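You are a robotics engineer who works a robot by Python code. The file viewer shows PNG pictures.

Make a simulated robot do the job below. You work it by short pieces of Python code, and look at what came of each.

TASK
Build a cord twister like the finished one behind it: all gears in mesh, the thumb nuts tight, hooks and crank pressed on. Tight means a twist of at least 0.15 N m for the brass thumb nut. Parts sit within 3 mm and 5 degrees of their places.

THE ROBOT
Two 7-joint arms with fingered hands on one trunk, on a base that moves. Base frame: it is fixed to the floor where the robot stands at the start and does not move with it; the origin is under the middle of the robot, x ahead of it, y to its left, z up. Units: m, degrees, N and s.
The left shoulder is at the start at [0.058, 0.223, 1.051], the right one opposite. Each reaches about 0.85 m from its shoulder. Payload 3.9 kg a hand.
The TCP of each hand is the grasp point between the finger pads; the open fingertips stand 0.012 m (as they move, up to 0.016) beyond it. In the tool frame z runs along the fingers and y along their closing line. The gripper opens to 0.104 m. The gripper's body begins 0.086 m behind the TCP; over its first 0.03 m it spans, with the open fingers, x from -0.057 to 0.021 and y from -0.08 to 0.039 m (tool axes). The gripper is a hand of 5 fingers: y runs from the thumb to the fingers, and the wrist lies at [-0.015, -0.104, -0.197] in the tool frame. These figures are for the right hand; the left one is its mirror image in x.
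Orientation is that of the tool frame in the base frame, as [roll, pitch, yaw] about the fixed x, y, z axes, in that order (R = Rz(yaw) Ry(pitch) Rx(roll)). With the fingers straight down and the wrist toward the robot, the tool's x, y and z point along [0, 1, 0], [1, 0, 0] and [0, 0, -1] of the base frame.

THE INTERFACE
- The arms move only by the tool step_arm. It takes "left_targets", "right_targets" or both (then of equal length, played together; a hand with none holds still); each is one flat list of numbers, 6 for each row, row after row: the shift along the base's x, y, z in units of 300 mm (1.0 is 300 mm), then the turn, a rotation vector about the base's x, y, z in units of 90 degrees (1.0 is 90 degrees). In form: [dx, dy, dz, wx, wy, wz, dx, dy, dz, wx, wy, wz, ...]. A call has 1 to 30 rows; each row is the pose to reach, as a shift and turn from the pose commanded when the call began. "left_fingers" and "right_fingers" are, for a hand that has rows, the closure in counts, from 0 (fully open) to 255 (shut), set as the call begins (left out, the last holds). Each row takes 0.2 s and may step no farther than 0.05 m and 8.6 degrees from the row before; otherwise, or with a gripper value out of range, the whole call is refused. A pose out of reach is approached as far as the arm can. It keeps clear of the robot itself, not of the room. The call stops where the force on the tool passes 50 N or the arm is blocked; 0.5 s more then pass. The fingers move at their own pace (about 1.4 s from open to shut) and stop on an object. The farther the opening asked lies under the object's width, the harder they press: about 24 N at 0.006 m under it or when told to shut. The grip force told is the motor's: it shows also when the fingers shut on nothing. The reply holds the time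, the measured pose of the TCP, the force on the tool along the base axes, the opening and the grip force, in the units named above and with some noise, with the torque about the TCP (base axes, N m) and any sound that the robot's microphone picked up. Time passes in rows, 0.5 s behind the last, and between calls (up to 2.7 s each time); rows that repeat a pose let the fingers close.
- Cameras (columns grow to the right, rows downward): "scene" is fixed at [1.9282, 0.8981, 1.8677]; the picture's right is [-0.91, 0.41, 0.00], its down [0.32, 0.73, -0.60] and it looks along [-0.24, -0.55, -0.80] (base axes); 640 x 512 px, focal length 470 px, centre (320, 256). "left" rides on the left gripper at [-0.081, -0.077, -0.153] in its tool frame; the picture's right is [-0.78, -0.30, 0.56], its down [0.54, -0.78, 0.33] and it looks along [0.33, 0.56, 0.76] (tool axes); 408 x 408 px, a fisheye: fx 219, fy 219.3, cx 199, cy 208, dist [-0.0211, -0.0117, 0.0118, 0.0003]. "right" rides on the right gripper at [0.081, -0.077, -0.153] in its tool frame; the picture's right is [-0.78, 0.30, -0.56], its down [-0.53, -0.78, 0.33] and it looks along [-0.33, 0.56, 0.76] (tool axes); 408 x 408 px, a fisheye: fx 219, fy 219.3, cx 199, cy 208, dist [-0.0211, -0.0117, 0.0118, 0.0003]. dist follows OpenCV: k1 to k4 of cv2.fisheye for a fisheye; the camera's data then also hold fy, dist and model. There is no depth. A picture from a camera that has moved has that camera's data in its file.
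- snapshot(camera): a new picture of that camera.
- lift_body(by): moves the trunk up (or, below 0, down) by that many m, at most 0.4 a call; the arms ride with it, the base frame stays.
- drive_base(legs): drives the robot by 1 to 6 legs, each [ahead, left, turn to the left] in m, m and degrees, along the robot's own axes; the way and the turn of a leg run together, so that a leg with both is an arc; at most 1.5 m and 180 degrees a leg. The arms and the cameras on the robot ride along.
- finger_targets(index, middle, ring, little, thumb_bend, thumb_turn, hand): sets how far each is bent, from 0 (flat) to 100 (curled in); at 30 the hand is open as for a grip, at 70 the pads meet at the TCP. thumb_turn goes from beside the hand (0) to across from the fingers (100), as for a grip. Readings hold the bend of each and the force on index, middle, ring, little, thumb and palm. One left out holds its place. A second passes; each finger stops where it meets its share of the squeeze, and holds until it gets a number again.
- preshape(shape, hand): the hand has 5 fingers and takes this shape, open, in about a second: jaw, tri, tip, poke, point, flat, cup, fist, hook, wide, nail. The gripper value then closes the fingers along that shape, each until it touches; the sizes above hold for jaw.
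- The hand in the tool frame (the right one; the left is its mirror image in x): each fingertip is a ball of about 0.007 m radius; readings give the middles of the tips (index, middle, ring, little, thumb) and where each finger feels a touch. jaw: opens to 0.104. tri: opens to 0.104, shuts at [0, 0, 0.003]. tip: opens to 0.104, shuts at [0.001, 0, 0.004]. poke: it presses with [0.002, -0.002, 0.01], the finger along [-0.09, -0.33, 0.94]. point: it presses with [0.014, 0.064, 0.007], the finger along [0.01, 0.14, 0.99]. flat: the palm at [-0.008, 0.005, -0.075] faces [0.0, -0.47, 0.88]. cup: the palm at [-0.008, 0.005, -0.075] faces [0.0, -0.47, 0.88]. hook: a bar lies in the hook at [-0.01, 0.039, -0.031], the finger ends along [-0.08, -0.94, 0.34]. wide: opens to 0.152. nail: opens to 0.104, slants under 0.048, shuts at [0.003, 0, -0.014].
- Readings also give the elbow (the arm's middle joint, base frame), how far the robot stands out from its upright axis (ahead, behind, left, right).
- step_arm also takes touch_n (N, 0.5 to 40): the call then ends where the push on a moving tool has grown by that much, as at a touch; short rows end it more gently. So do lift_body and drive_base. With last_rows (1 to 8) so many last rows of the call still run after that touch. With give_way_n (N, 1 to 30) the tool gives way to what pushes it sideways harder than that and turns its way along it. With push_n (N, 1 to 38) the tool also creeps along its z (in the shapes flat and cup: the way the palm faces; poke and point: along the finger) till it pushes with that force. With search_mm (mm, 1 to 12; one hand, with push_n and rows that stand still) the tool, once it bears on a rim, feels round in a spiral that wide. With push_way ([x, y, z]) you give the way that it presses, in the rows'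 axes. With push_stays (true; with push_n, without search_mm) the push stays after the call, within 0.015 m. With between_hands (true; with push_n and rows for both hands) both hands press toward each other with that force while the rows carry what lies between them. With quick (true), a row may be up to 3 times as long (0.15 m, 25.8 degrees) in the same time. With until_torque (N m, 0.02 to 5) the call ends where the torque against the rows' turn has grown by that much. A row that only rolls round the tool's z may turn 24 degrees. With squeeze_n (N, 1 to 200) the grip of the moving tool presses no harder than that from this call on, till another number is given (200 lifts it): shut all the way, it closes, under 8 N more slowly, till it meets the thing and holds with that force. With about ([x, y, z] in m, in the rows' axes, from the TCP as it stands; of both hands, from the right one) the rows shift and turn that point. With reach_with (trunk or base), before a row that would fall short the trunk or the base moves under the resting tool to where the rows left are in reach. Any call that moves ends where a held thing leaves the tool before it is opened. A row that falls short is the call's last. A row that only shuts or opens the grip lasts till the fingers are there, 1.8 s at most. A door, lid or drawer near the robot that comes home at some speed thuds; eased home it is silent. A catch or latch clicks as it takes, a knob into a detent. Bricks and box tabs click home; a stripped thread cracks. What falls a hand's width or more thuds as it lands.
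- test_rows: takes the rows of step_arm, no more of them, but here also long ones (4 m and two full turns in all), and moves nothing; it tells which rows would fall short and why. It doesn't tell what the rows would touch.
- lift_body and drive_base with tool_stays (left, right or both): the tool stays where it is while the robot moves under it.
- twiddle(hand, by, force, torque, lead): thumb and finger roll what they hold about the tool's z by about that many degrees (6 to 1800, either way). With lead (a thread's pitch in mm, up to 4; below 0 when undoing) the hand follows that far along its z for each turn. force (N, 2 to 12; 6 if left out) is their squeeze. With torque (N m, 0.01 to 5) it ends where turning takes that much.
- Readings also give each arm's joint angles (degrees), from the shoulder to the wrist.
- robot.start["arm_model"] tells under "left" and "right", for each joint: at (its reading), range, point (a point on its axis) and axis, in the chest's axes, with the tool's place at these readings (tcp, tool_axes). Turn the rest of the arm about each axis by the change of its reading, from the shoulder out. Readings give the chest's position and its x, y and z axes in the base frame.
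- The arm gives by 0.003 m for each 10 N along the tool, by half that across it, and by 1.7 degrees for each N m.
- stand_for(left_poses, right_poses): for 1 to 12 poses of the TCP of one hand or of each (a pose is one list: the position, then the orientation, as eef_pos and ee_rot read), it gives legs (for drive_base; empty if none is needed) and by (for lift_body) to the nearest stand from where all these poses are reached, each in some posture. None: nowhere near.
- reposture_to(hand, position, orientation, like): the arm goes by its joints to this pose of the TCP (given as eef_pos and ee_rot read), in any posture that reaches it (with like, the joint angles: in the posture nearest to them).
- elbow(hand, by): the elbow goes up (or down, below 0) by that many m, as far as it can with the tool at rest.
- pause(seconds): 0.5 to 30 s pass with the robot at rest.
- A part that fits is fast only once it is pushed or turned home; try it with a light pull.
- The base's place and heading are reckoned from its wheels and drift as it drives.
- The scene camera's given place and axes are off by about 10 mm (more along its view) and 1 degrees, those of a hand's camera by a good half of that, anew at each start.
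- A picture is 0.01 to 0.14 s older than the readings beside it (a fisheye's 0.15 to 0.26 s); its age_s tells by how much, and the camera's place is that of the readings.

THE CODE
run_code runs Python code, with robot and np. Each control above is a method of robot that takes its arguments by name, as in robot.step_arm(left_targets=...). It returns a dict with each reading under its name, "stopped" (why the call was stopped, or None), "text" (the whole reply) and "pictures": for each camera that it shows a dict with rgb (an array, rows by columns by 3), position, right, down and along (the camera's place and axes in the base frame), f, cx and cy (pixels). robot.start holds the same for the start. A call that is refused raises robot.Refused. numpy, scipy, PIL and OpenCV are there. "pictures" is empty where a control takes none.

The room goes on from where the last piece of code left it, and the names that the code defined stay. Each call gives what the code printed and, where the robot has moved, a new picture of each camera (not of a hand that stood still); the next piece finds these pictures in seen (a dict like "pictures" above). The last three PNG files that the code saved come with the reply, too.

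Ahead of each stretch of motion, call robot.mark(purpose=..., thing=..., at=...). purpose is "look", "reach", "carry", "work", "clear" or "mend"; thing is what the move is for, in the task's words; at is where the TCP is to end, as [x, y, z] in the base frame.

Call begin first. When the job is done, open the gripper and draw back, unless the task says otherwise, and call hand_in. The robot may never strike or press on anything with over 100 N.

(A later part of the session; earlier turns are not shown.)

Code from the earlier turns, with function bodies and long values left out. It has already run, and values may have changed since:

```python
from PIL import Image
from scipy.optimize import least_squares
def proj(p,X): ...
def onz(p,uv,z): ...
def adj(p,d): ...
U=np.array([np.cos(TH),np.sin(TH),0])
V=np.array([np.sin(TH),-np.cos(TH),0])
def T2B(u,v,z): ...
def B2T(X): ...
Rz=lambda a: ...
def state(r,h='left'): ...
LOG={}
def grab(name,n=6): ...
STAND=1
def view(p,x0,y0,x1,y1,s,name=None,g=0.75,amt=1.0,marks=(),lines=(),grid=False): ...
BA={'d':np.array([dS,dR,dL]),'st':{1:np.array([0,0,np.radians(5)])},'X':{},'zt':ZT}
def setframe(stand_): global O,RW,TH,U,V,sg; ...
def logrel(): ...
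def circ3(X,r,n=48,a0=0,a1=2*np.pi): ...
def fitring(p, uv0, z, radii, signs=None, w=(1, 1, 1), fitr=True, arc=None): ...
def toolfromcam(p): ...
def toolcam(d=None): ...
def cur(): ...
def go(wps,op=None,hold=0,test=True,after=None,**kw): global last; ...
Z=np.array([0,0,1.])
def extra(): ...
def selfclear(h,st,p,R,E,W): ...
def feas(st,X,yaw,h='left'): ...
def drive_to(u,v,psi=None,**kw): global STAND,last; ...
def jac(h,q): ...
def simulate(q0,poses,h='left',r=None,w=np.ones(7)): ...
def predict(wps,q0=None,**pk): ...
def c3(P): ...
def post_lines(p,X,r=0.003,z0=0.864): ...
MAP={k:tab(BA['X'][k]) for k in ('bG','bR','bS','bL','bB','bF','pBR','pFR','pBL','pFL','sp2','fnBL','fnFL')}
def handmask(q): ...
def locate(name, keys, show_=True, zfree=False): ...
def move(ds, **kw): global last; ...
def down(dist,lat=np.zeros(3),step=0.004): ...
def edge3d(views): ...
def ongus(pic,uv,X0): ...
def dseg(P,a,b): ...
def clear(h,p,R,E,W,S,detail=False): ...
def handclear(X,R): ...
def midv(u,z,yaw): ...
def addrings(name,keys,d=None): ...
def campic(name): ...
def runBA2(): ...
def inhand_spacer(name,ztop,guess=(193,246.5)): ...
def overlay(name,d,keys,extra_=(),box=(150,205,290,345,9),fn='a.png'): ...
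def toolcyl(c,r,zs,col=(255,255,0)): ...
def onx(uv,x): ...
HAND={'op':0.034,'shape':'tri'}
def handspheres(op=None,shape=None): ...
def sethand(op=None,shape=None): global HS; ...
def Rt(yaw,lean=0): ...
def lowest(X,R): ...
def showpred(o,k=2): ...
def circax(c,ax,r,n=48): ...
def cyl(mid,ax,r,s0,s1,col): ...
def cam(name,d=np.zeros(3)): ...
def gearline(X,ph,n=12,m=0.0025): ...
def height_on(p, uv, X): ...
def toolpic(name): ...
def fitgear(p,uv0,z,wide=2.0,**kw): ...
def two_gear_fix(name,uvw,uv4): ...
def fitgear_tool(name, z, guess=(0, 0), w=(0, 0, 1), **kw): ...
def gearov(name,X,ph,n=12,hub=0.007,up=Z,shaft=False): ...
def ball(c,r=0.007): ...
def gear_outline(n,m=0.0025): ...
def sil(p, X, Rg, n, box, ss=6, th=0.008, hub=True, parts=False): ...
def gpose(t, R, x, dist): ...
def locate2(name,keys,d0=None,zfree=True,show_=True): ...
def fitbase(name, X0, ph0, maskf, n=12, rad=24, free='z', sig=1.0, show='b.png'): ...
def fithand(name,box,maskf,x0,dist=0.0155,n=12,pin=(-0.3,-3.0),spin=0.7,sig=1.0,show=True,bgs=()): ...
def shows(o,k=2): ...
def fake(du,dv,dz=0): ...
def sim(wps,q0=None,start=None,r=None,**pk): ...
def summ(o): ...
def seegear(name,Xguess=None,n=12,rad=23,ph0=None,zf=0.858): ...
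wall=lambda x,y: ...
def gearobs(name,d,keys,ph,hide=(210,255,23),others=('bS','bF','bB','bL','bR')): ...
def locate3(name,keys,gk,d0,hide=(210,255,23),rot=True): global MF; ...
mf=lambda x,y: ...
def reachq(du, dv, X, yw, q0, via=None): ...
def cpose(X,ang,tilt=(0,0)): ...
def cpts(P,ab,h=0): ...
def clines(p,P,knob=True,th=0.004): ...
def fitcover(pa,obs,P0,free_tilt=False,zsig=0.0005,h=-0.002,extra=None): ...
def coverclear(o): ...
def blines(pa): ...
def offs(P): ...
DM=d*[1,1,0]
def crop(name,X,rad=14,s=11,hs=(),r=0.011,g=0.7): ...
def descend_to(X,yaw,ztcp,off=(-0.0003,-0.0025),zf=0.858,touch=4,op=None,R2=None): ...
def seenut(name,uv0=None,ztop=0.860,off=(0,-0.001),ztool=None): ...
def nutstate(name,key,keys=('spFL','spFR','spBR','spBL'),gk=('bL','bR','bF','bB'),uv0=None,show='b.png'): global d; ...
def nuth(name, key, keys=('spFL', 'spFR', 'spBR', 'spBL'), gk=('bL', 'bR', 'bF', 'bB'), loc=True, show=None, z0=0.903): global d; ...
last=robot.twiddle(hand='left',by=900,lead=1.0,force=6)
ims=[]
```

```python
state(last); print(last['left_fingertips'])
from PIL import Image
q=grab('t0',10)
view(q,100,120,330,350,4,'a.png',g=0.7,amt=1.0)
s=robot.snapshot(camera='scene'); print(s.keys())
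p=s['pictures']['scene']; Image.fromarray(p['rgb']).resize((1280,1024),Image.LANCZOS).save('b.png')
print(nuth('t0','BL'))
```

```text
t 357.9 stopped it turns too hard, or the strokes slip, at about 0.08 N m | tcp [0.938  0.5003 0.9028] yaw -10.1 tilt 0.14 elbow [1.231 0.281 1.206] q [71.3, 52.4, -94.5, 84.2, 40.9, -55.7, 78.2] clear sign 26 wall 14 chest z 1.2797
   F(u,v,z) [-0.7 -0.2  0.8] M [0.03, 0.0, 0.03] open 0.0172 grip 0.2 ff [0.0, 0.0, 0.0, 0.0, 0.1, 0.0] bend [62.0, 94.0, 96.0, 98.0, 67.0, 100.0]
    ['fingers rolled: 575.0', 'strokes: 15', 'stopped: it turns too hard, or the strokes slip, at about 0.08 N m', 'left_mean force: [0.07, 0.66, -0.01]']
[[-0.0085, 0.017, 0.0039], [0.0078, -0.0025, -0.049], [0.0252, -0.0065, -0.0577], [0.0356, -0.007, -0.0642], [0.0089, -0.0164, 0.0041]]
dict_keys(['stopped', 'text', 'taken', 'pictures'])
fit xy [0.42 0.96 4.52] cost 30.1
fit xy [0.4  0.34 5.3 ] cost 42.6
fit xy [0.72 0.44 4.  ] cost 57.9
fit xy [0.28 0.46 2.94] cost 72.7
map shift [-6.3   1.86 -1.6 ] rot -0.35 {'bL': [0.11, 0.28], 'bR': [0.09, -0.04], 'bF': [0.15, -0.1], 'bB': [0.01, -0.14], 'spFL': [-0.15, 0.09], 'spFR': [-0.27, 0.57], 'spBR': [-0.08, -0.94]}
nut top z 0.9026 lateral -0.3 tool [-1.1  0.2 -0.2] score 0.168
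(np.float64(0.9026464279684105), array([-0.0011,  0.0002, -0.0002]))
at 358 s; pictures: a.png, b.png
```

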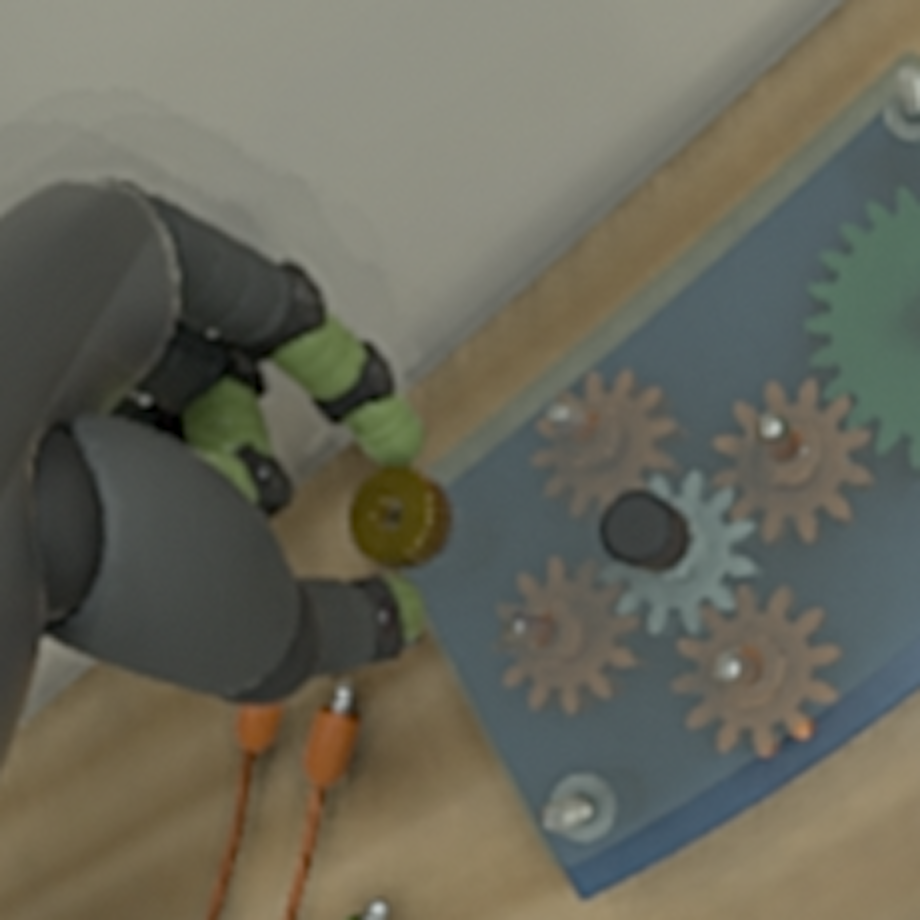

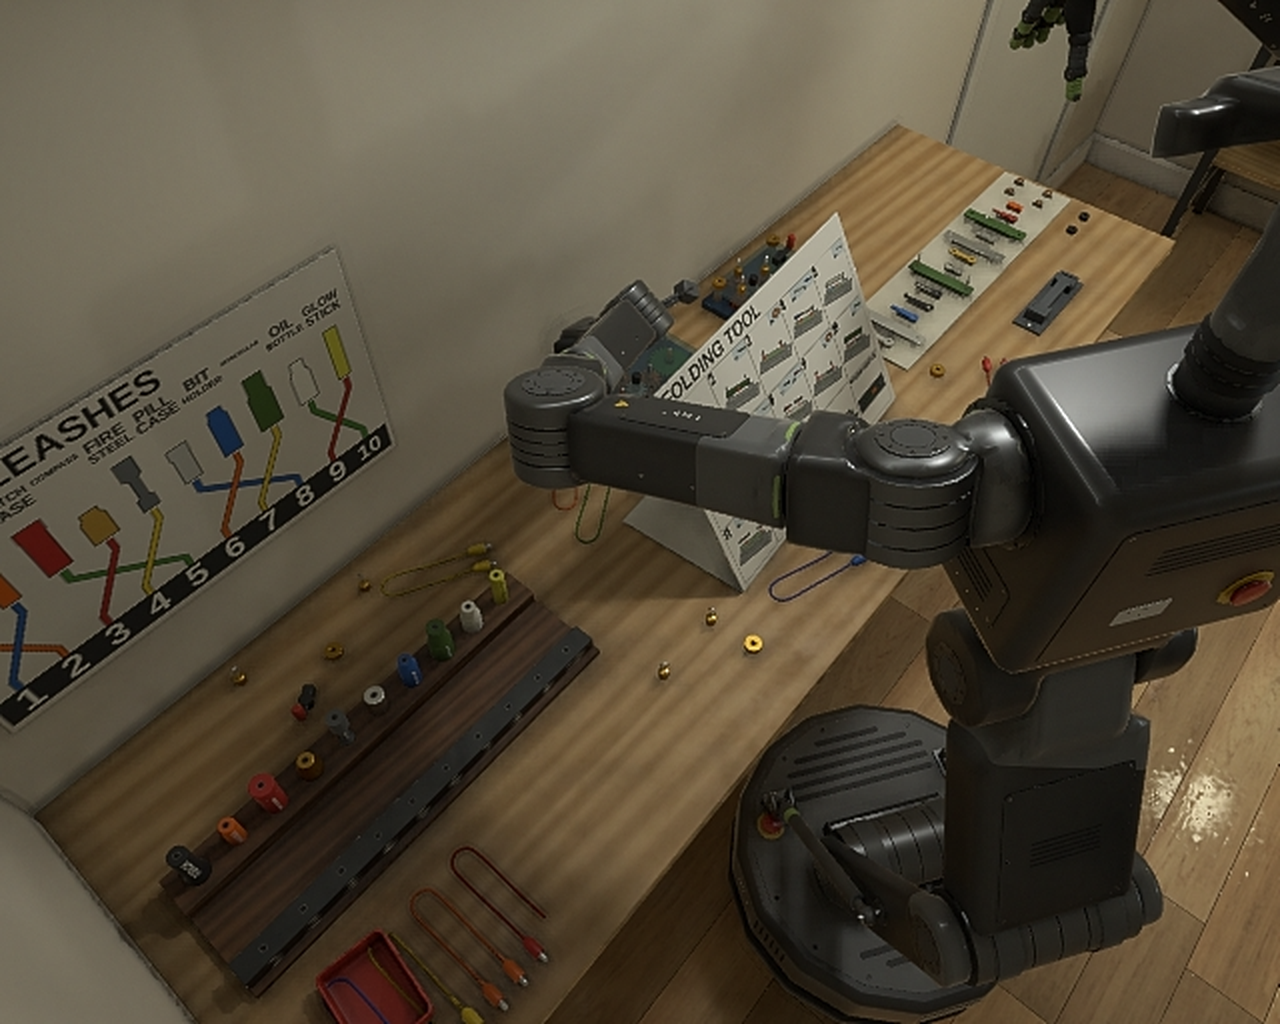

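```python
t,R=cur()
for y in (-70,-55,-40,-25,5,20,35,50):
    o=sim([(t,Rt(y))]); print(y,end=' '); summ(o)
```

```text
-70 -55 -40 -25 5 20 35 50
at 358 s; pictures: none, as the robot has not moved
```

```python
for y in (-70,-55,-40,-25,5,20,35,50):
    o=sim([(t,Rt(y))]); print(y,summ(o))
print(HAND)
```

```text
-70 sign 29 wall -6 self 300 err 0.000 lim 47 endq [ 69  54 -91  67 107 -36 -35]
-55 sign 29 wall -4 self 300 err 0.000 lim 47 endq [ 74  56 -99  74  87 -29   0]
-40 sign 28 wall 2 self 300 err 0.000 lim 48 endq [ 74  56 -99  80  62 -33  37]
-25 sign 28 wall 9 self 300 err 0.000 lim 51 endq [ 72  55 -96  83  47 -44  61]
5 sign 20 wall 12 self 291 err 0.000 lim 48 endq [ 71  48 -93  82  40 -67  91]
20 sign 16 wall 12 self 284 err 0.000 lim 38 endq [ 70  44 -92  78  41 -77 102]
35 sign 12 wall 12 self 273 err 0.000 lim 30 endq [ 70  39 -90  71  43 -85 112]
50 sign 7 wall 12 self 261 err 0.000 lim 23 endq [ 70  34 -88  63  46 -92 120]
{'op': 0.016, 'shape': 'tip'}
at 358 s; pictures: none, as the robot has not moved
```

```python
t,R=cur()
robot.mark(purpose='work',thing='brass thumb nut',at=[float(x) for x in t])
last=robot.twiddle(hand='left',by=45,force=12,torque=0.22,lead=1.0); state(last); print(last['left_fingertips'])
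q=grab('t1',10); print(nuth('t1','BL'))
view(q,100,120,330,350,4,'a.png',g=0.7,amt=1.0)
```

```text
t 412.9 stopped it turns too hard, or the strokes slip, at about 0.02 N m | tcp [0.938  0.502  0.9043] yaw 10.3 tilt 0.41 elbow [1.205 0.28  1.187] q [66.1, 47.2, -85.1, 81.1, 37.3, -72.4, 92.3] clear sign 14 wall 11 chest z 1.2797
   F(u,v,z) [-0.5  0.9 -0.5] M [-0.03, -0.04, 0.0] open 0.035 grip 0.1 ff [0.1, 0.0, 0.1, 0.1, 0.0, 0.0] bend [56.0, 93.0, 95.0, 96.0, 57.0, 100.0]
    ['fingers rolled: 44.0', 'strokes: 3', 'stopped: it turns too hard, or the strokes slip, at about 0.02 N m']
[[0.0, 0.0254, 0.0038], [0.0093, -0.0045, -0.0484], [0.0254, -0.0057, -0.0554], [0.0359, -0.0089, -0.0618], [-0.0003, -0.0245, 0.0032]]
fit xy [-0.47  3.92  6.17] cost 46.3
fit xy [ 0.23  2.7  -8.56] cost 107.8
fit xy [ -1.02   2.38 -17.67] cost 92.6
fit xy [-4.37 -0.15 -5.36] cost 155.1
map shift [-6.77  0.91 -6.91] rot -0.85 {'bL': [0.76, 1.59], 'bR': [1.01, 1.25], 'bF': [-0.91, 0.46], 'bB': [-3.89, -0.59], 'spFL': [0.0, -0.24], 'spFR': [-1.27, -0.55], 'spBR': [0.39, -0.07]}
nut top z 0.9077 lateral -0.7 tool [ 0.3 -1.   2. ] score 0.182
(np.float64(0.9076656713381744), array([ 0.0003, -0.001 ,  0.002 ]))
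at 413 s; pictures: scene, left, a.png
```

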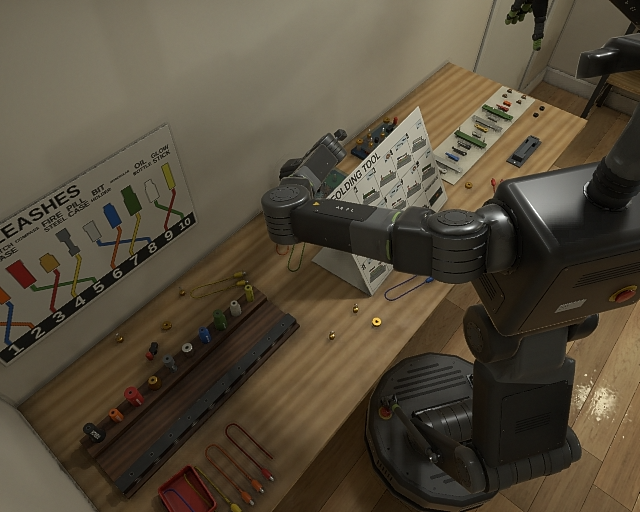

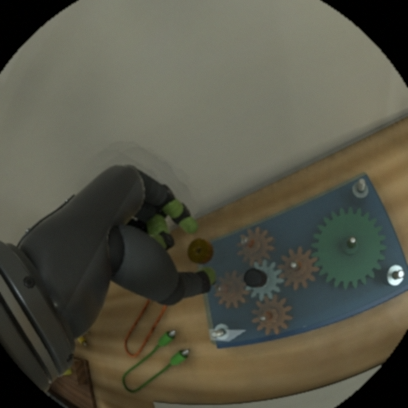

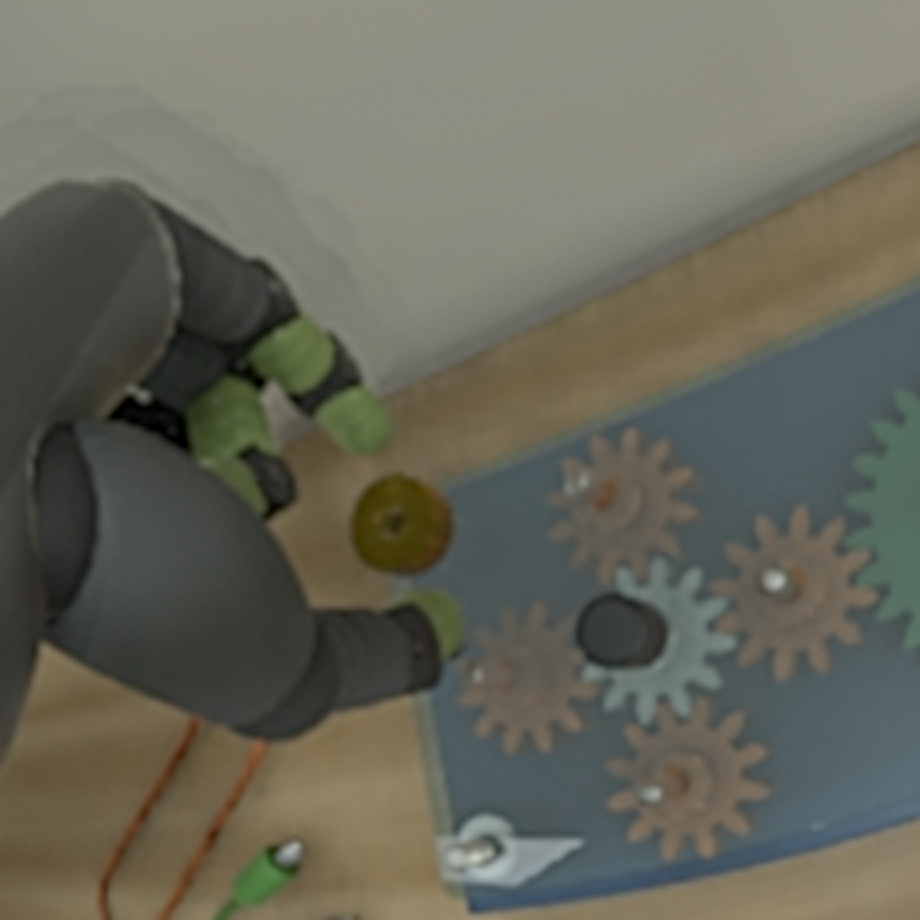

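```python
print(last['text'][:1500])
q=LOG['t1']; pa=adj(q,BA['d'][2]); d0=np.array(DM)
print(d0@U,d0@V,d0[2])
mk=[proj(pa,T2B(*MAP[k])+d0) for k in MAP if k[0] in 'bp' or k[:2]=='sp']
view(q,180,160,408,360,5,'a.png',g=0.7,amt=1.0,marks=mk)
q=LOG['t0']; pa=adj(q,BA['d'][2])
mk=[proj(pa,T2B(*MAP[k])+d0) for k in MAP if k[0] in 'bp' or k[:2]=='sp']
view(q,180,130,408,360,4.5,'b.png',g=0.7,amt=1.0,marks=mk)
```

```text
t: 412.9
left_eef_pos: [1.5171, -0.0524, 0.9043]
left_ee_rot: [-179.9, 0.4, 30.5]
left_wrist_force: [-0.2, -1.0, -0.5]
left_moment: [-0.03, -0.04, 0.0]
left_opening: 0.035
left_grasp_force: 0.1
left_shape: tip
left_bend: [56.0, 93.0, 95.0, 96.0, 57.0, 100.0]
left_finger forces: [0.1, 0.0, 0.1, 0.1, 0.0, 0.0]
left_fingertips: [[0.0, 0.0254, 0.0038], [0.0093, -0.0045, -0.0484], [0.0254, -0.0057, -0.0554], [0.0359, -0.0089, -0.0618], [-0.0003, -0.0245, 0.0032]]
left_joint angles: [66.1, 47.2, -85.1, 81.1, 37.3, -72.4, 92.3]
left_elbow: [1.6909, 0.2483, 1.1867]
right_eef_pos: [1.0181, 0.1333, 1.3191]
right_ee_rot: [179.9, 0.0, -15.4]
right_wrist_force: [0.1, -0.4, -0.3]
right_moment: [0.02, -0.02, 0.02]
right_opening: 0.1037
right_grasp_force: 0.0
right_shape: jaw
right_bend: [30.0, 30.0, 30.0, 30.0, 30.0, 97.0]
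right_finger forces: [0.1, 0.0, 0.0, 0.0, 0.1, 0.1]
right_fingertips: [[0.0062, 0.0579, 0.0036], [-0.011, 0.0589, 0.0039], [-0.0274, 0.0589, -0.0001], [-0.0429, 0.057, -0.0189], [0.0002, -0.0589, 0.0013]]
right_joint angles: [105.3, 36.5, -67.2, 92.2, -107.3, 99.5, -129.2]
right_elbow: [0.8577, 0.4326, 1.3596]
trunk travel left (down, up): [-0.394, -0.002]
robot x, y, heading: [1.3181, 0.5891, -105.3]
stands out: [0.605, 0.297, 0.519, 0.48]
chest position: [1.3256, 0.6121, 1.2797]
chest axes: [[-0.2658, -0.964, -0.0022], [0.964, -0.2658, -0.0003], [-0.0003, -0.0022, 1.0]]
fingers rolled: 44.0
strokes: 3
stopped: it turns too hard, or the strokes slip, at about 0.02 N m
-0.007187199818603174 0.0015069361598311073 0.0
at 413 s; pictures: a.png, b.png
```

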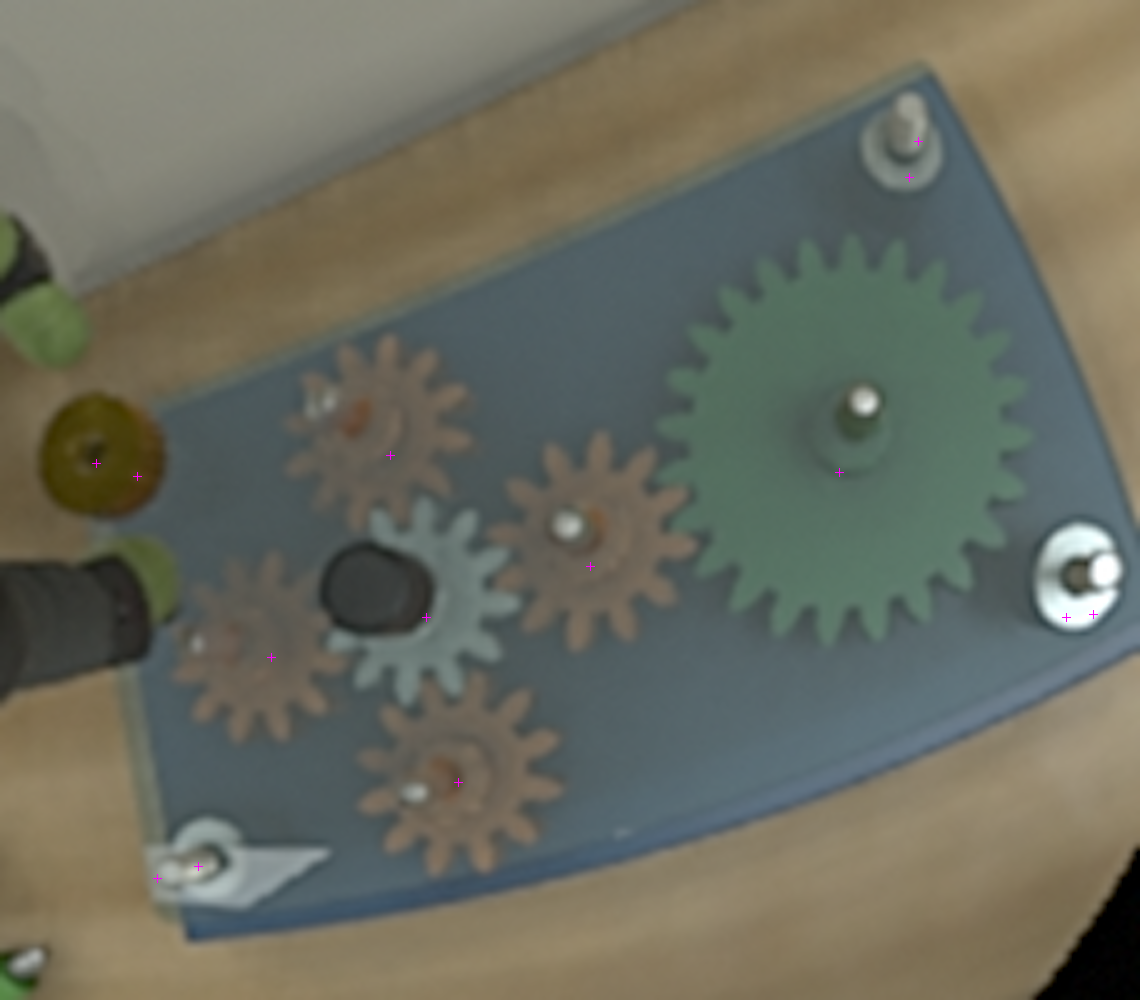

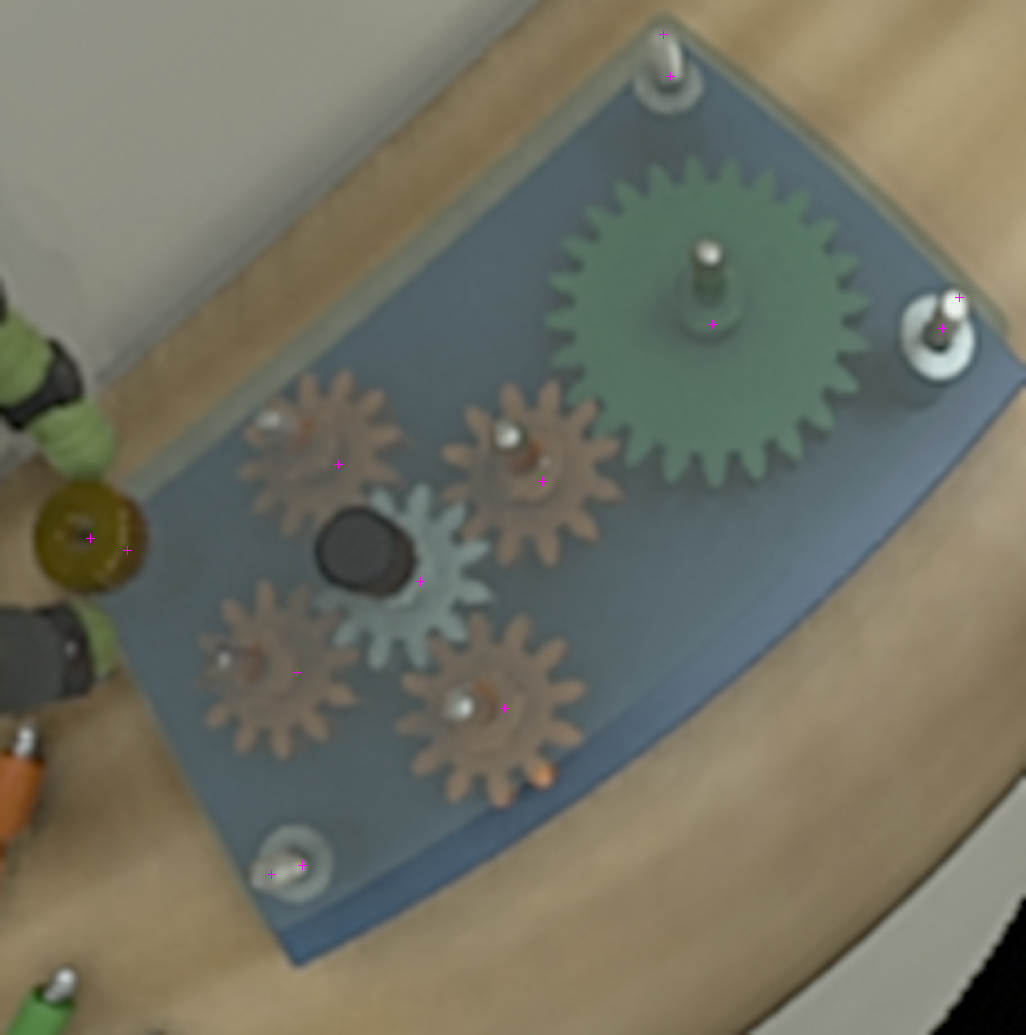

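```python
def rigid(name,px,zs=None):
    pa=adj(LOG[name],BA['d'][2]); obs=[]
    for k,uv0 in px.items():
        X=T2B(*MAP[k]); 
        if k[:2]=='sp': uv,_,rr=fitring(pa,np.array(uv0,float),X[2],[0.007],[-1]); print(k,np.round(uv,1),np.round(rr*1e3,1),B2T(onz(pa,uv,X[2])))
        else: uv=np.array(uv0,float)
        obs.append((k,X,uv))
    C0=T2B(*MAP['bR']); F=lambda x,X:C0+Rz(x[3])@(X-C0)+x[:3]
    s=least_squares(lambda x:np.r_[np.concatenate([(proj(pa,F(x,X))-uv)/0.3 for k,X,uv in obs]),x[2]/0.002],np.r_[DM,0],x_scale=1e-3); x=s.x
    print(name,'shift',np.round([x[:3]@U*1e3,x[:3]@V*1e3,x[2]*1e3],1),'rot %.2f'%np.degrees(x[3]),np.round(s.fun*0.3,1)); return x
x1=rigid('t1',{'spBR':(180+902/5,160+149/5),'spFR':(180+1077/5,160+577/5),'spFL':(180+207/5,160+855/5),'pFL':(180+170/5,160+872/5)})
x0=rigid('t0',{'spBR':(180+668/4.5,130+80/4.5),'spFR':(180+938/4.5,130+337/4.5),'spFL':(180+296/4.5,130+864/4.5)})
# plugs as fixed references
for n,pts in (('t0',[(100+343/4,120+697/4),(100+378/4,120+910/4)]),('t1',[(100+290/4,120+852/4)])):
    pa=adj(LOG[n],BA['d'][2]); print(n,[B2T(onz(pa,np.array(p_),0.855)) for p_ in pts])
for n in ('t0','t1'):
    view(LOG[n],0,0,408,408,2.5,'a.png' if n=='t0' else 'b.png',g=0.7,amt=0.7,grid=False)
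```

```text
spBR [360.  188.8] [7.2] [0.793  0.5028 0.884 ]
spFR [395.1 274.8] [7.2] [0.792  0.4304 0.884 ]
spFL [220.9 331.9] [7.6] [0.9377 0.4284 0.884 ]
t1 shift [-9.2  4.2  1.2] rot 1.70 [-0.1 -0.1 -0.   0.1  0.6  0.  -0.5 -0.1  0.2]
spBR [328.1 147.8] [7.1] [0.7956 0.4969 0.884 ]
spFR [388. 204.] [7.2] [0.7969 0.4254 0.884 ]
spFL [244.8 321.6] [7.2] [0.9408 0.4289 0.884 ]
t0 shift [-6.   1.9 -0.5] rot -0.48 [-0.1 -0.3 -0.1  0.2  0.1  0.  -0.1]
t0 [array([0.9974, 0.4911, 0.855 ]), array([1.0173, 0.4335, 0.855 ])]
t1 [array([1.0157, 0.4302, 0.855 ])]
at 413 s; pictures: a.png, b.png
```

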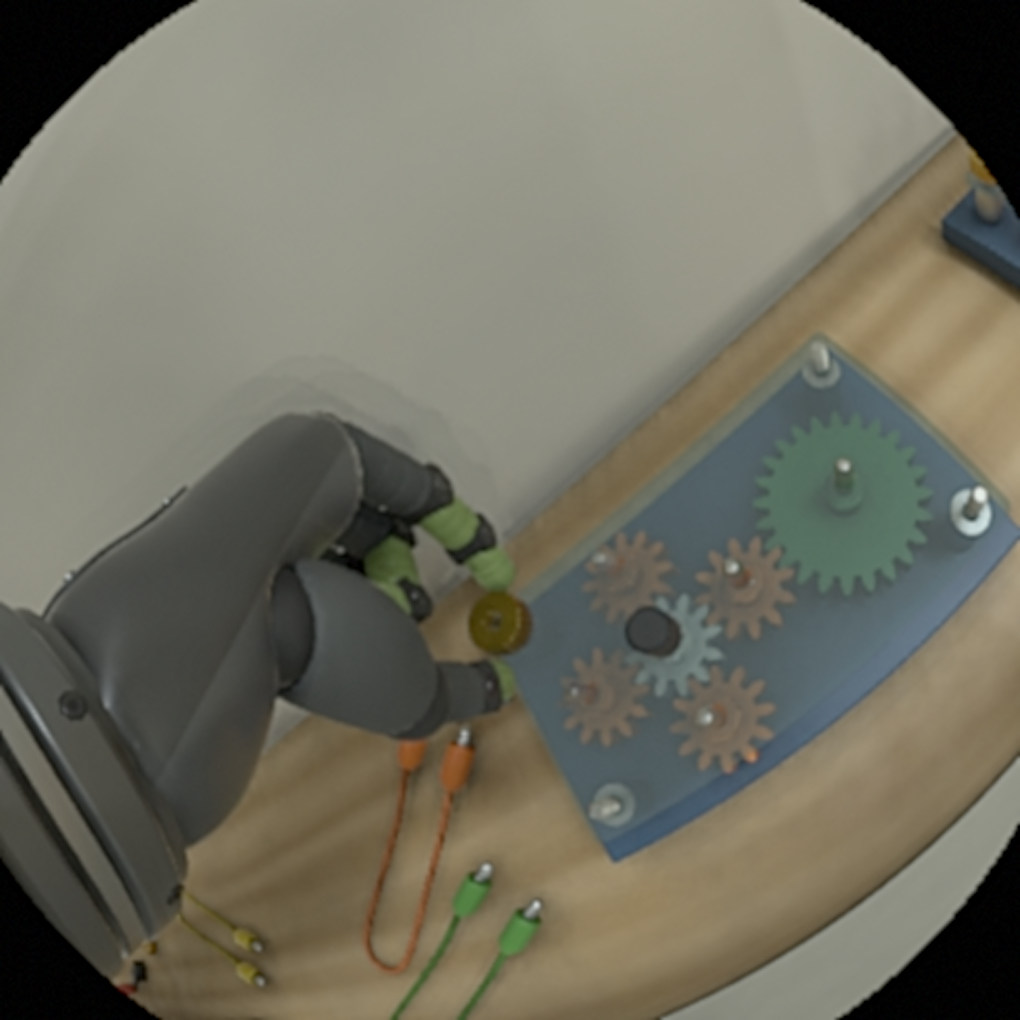

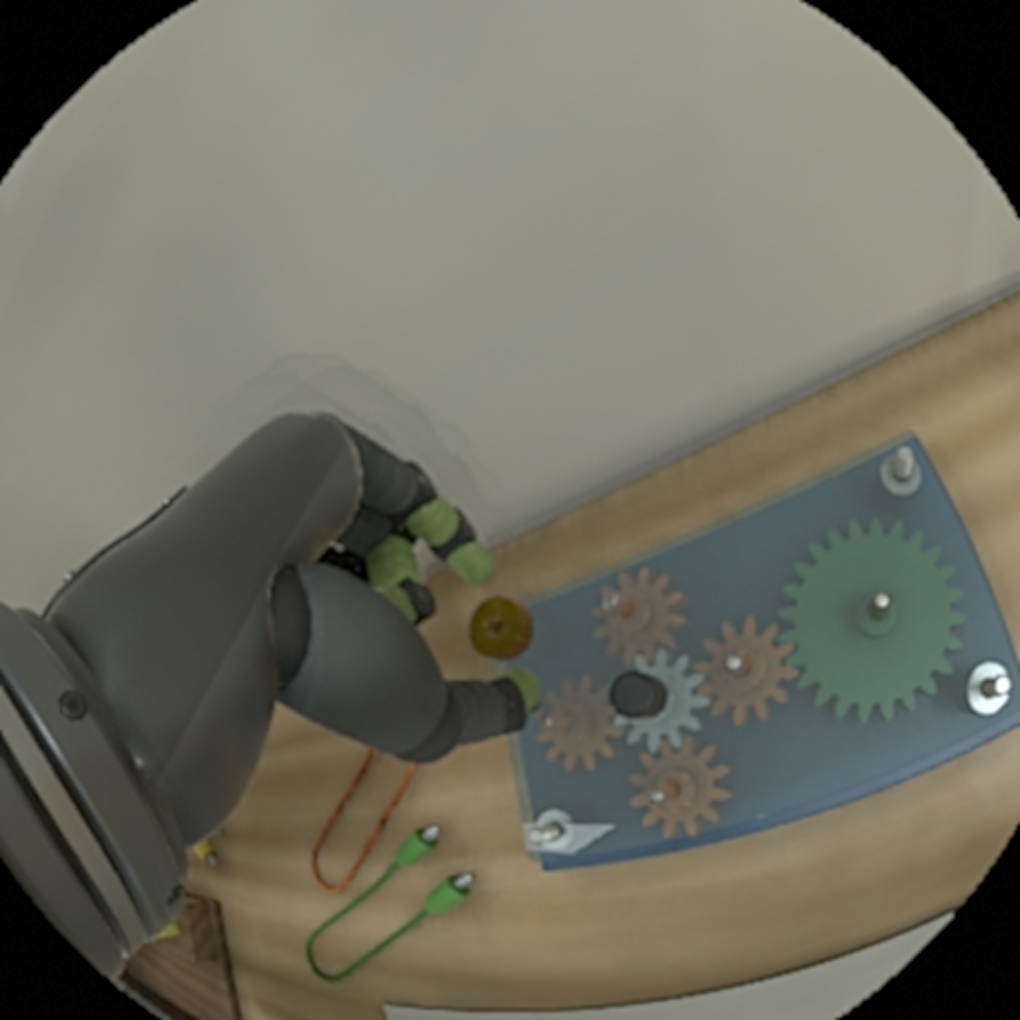

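```python
last=robot.pause(seconds=0.6); state(last)
q=grab('t2',12); d=np.array(DM)
print(nuth('t2','BL',show='a.png'))
print(nuth('t0','BL',show='b.png'))
```

```text
t 413.5 stopped None | tcp [0.9381 0.5019 0.9043] yaw 10.1 tilt 0.36 elbow [1.205 0.28  1.187] q [66.1, 47.2, -85.1, 81.1, 37.3, -72.4, 92.1] clear sign 14 wall 11 chest z 1.2797
   F(u,v,z) [ 0.5  0.2 -0.4] M [0.0, -0.02, -0.01] open 0.035 grip 0.0 ff [0.1, 0.1, 0.0, 0.0, 0.0, 0.0] bend [56.0, 93.0, 95.0, 96.0, 57.0, 100.0]
    ['left_mean force: [0.05, 0.0, 0.26]']
fit xy [-0.03  0.87  4.34] cost 75.8
fit xy [-4.12 -0.48 -9.32] cost 87.9
fit xy [  0.42   0.33 -26.05] cost 39.4
fit xy [-0.06  0.56  2.5 ] cost 21.5
map shift [-8.35  1.65 -0.48] rot -0.44 {'bL': [-0.01, 0.02], 'bR': [-5.03, 0.69], 'bF': [0.18, -0.37], 'bB': [0.19, -0.16], 'spFL': [-0.24, 0.79], 'spFR': [-0.07, -0.47], 'spBR': [0.16, 0.09]}
nut top z 0.9018 lateral -0.1 tool [-0.7 -1.5  1.4] score 0.180
(np.float64(0.9017946651261483), array([-0.0007, -0.0015,  0.0014]))
fit xy [0.38 0.97 4.34] cost 30.2
fit xy [  0.38   0.3  -24.74] cost 42.5
fit xy [  0.7    0.37 -25.94] cost 57.9
fit xy [0.3  0.47 3.07] cost 72.8
map shift [-6.31  1.84 -1.58] rot -0.35 {'bL': [0.1, 0.34], 'bR': [0.07, -0.05], 'bF': [0.11, -0.13], 'bB': [0.03, -0.14], 'spFL': [-0.13, 0.11], 'spFR': [-0.25, 0.57], 'spBR': [-0.07, -0.95]}
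nut top z 0.9027 lateral -0.3 tool [-1.1  0.2 -0.2] score 0.168
(np.float64(0.9026630760469653), array([-0.0011,  0.0002, -0.0002]))
at 413 s; pictures: scene, a.png, b.png
```

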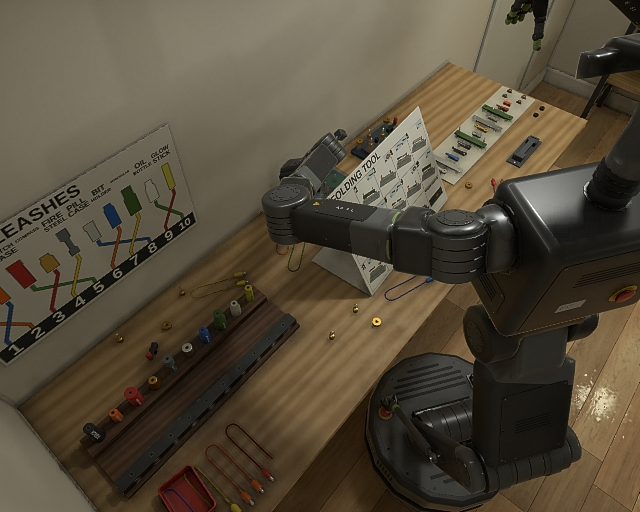

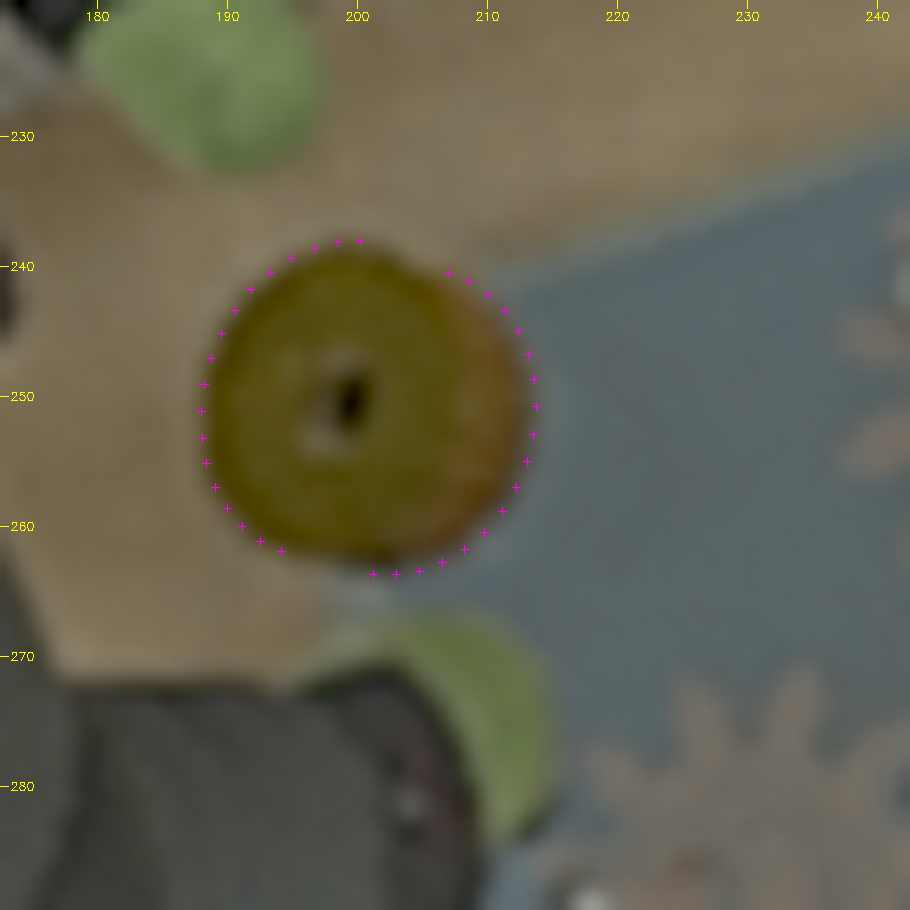

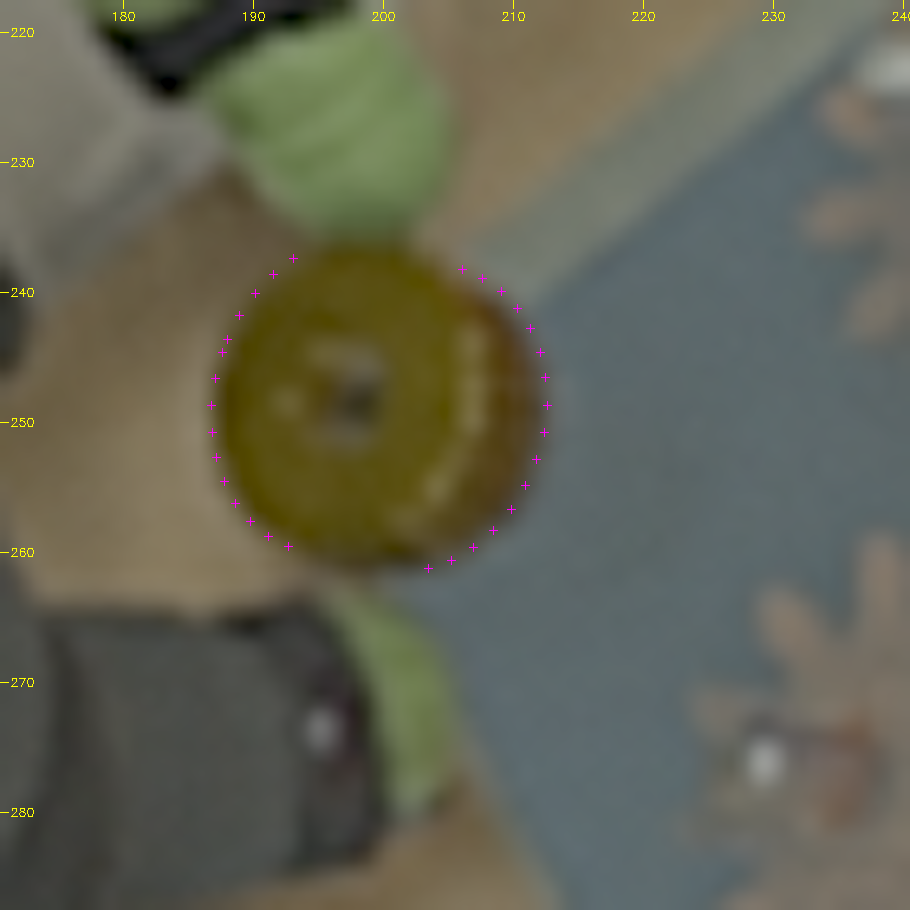

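```python
print(list(LOG.keys()))
for n in ('f4','top1','top5'):
    q=LOG[n]; pa=adj(q,BA['d'][2]); print(n,B2T(q['position']),{k:np.round(proj(pa,T2B(*MAP[k])),1).tolist() for k in MAP if k[:2]=='fn'})
print({k:np.round(v_,4).tolist() for k,v_ in MAP.items()})
```

```text
['a0', 'a1', 'S0', 'R0', 'L0', 'a2', 'a3', 'a4', 'a5', 'a6', 'a7', 'a8', 'b0', 'b1', 'b2', 'b3', 'b4', 'b5', 'b6', 'b7', 'b8', 'b9', 'b10', 'c0', 'c1', 'c2', 'c3', 'c4', 'c5', 'c6', 'c7', 'd0', 'd1', 'd2', 'd3', 'd4', 'd5', 'd6', 'd7', 'd8', 'd9', 'd10', 'd11', 'd12', 'e0', 'e1', 'e2', 'e3', 'e4', 'e5', 'e6', 'e7', 'e8', 'e9', 'f0', 'f1', 'f2', 'f3', 'f4', 'f5', 'top1', 'top2', 'g2a', 'g2b', 'top3', 'g2c', 'g2d', 'g2e', 'g2f', 'top4', 'g1a', 'g1b', 'g1c', 'g1d', 'g1e', 'top5', 'g1f', 'g1g', 'g1h', 'g1i', 'gg0', 'gg1', 'gg2', 'gg3', 'gg4', 'gg5', 'gg6', 'gg7', 's40', 's41', 's42', 's43', 's44', 's45', 's46', 's47', 'cv0', 'cv1', 'cv2', 'cv3', 'cv3b', 'cv4', 'cv5', 'cv6', 'cv7', 'cv8', 'cv9', 'cv10', 'n30', 'n31', 'n32', 'n33', 'n34', 'n35', 'n36', 'n37', 'n38', 'n39', 't0', 't1', 't2']
f4 [0.8623 0.3907 1.0473] {'fnBL': [318.5, 55.4], 'fnFL': [380.4, 69.0]}
top1 [0.9545 0.3301 1.3224] {'fnBL': [213.5, 199.1], 'fnFL': [238.6, 184.9]}
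top5 [0.8952 0.3178 1.3318] {'fnBL': [221.7, 214.2], 'fnFL': [248.9, 202.5]}
{'bG': [0.8284, 0.4606, 0.8652], 'bR': [0.8739, 0.4612, 0.8652], 'bS': [0.9041, 0.4617, 0.8652], 'bL': [0.9346, 0.4622, 0.8652], 'bB': [0.9036, 0.4922, 0.8652], 'bF': [0.9047, 0.4313, 0.8652], 'pBR': [0.8015, 0.4961, 0.8975], 'pFR': [0.8027, 0.4241, 0.8975], 'pBL': [0.9455, 0.4983, 0.8975], 'pFL': [0.9466, 0.4263, 0.8975], 'sp2': [0.7429, 0.4148, 0.8682], 'fnBL': [0.659, 0.4992, 0.8988], 'fnFL': [0.6596, 0.427, 0.8988], 'gw': [1.1678, 0.3862, 0.858], 'g3': [1.1028, 0.4922, 0.858], 'g4': [1.1483, 0.2969, 0.858], 'spBL': [0.9455, 0.4983, 0.884], 'spBR': [0.8015, 0.4961, 0.884], 'spFR': [0.8027, 0.4241, 0.884], 'spFL': [0.9466, 0.4263, 0.884]}
at 413 s; pictures: none, as the robot has not moved
```

```python
view(LOG['f4'],290,25,408,125,9,'a.png',g=0.6,amt=1.2,grid=True)
best=[]
for n,q in LOG.items():
    if 'rgbf' not in q or 'tcp' not in q or q['rgbf'].shape[0]!=408: continue
    try:
        pa=adj(q,BA['d'][2])
        for k in ('fnBL','fnFL'):
            X=T2B(*MAP[k]); uv=proj(pa,X); D=np.linalg.norm(X-pa['position'])
            if np.hypot(uv[0]-199,uv[1]-208)<215 and 5<uv[0]<403 and 5<uv[1]<403 and D<0.33: best.append((round(D,3),n,k,np.round(uv).tolist(),round(np.degrees(np.arcsin((pa['position'][2]-X[2])/D)))))
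    except Exception as e: pass
print(sorted(best)[:25])
```

```text
[(np.float64(0.153), 'b4', 'fnBL', [356.0, 158.0], 57), (np.float64(0.16), 'b3', 'fnFL', [394.0, 267.0], 73), (np.float64(0.172), 'b2', 'fnFL', [391.0, 272.0], 74), (np.float64(0.174), 'b3', 'fnBL', [354.0, 175.0], 61), (np.float64(0.184), 'b2', 'fnBL', [356.0, 185.0], 64), (np.float64(0.2), 'b5', 'fnFL', [375.0, 256.0], 76), (np.float64(0.201), 'b1', 'fnFL', [383.0, 270.0], 76), (np.float64(0.212), 'b1', 'fnBL', [354.0, 195.0], 67), (np.float64(0.215), 'b5', 'fnBL', [340.0, 186.0], 65), (np.float64(0.217), 'b7', 'fnFL', [142.0, 170.0], 31), (np.float64(0.218), 'b8', 'fnFL', [142.0, 170.0], 32), (np.float64(0.23), 'b6', 'fnFL', [161.0, 180.0], 37), (np.float64(0.257), 'b7', 'fnBL', [101.0, 208.0], 26), (np.float64(0.257), 'b8', 'fnBL', [101.0, 208.0], 26), (np.float64(0.267), 'b6', 'fnBL', [118.0, 215.0], 31), (np.float64(0.268), 'b10', 'fnFL', [149.0, 139.0], 28), (np.float64(0.271), 'f4', 'fnBL', [319.0, 55.0], 32), (np.float64(0.277), 'f2', 'fnFL', [380.0, 97.0], 42), (np.float64(0.277), 'f5', 'fnFL', [380.0, 98.0], 42), (np.float64(0.279), 'f3', 'fnBL', [320.0, 64.0], 34), (np.float64(0.282), 'gg6', 'fnFL', [186.0, 113.0], 31), (np.float64(0.289), 'b9', 'fnFL', [171.0, 153.0], 35), (np.float64(0.29), 'gg5', 'fnFL', [192.0, 119.0], 33), (np.float64(0.295), 'f5', 'fnBL', [326.0, 82.0], 39), (np.float64(0.296), 'f2', 'fnBL', [326.0, 81.0], 39)]
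at 413 s; pictures: a.png
```

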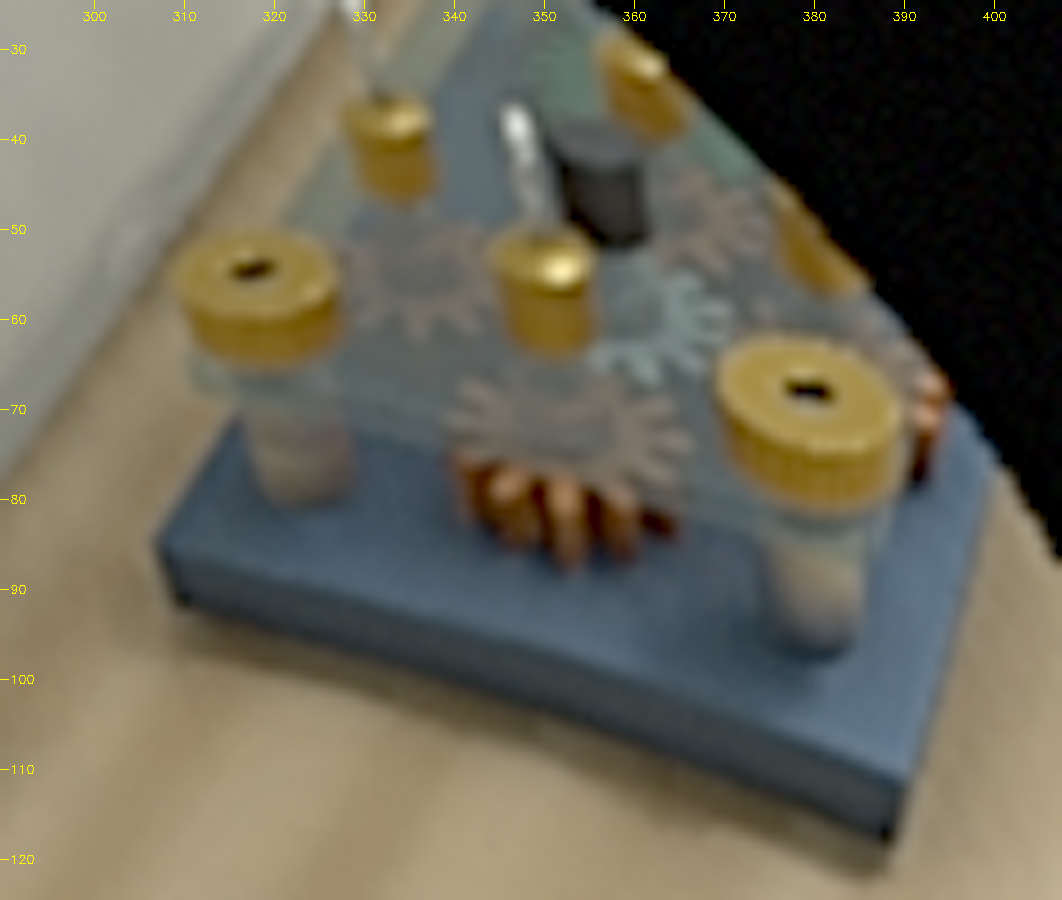

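```python
ims=[]
for n,c in (('b4',(356,158)),('b3',(354,175)),('b2',(356,185)),('b5',(375,256))):
    ims.append(view(LOG[n],c[0]-28,c[1]-28,c[0]+28,c[1]+28,9,None,g=0.6,amt=1.2,grid=True))
Image.fromarray(np.vstack([np.hstack(ims[:2]),np.hstack(ims[2:])])).save('a.png')
view(LOG['b7'],70,130,190,260,8,'b.png',g=0.6,amt=1.2,grid=True)
```

```text
at 413 s; pictures: a.png, b.png
```

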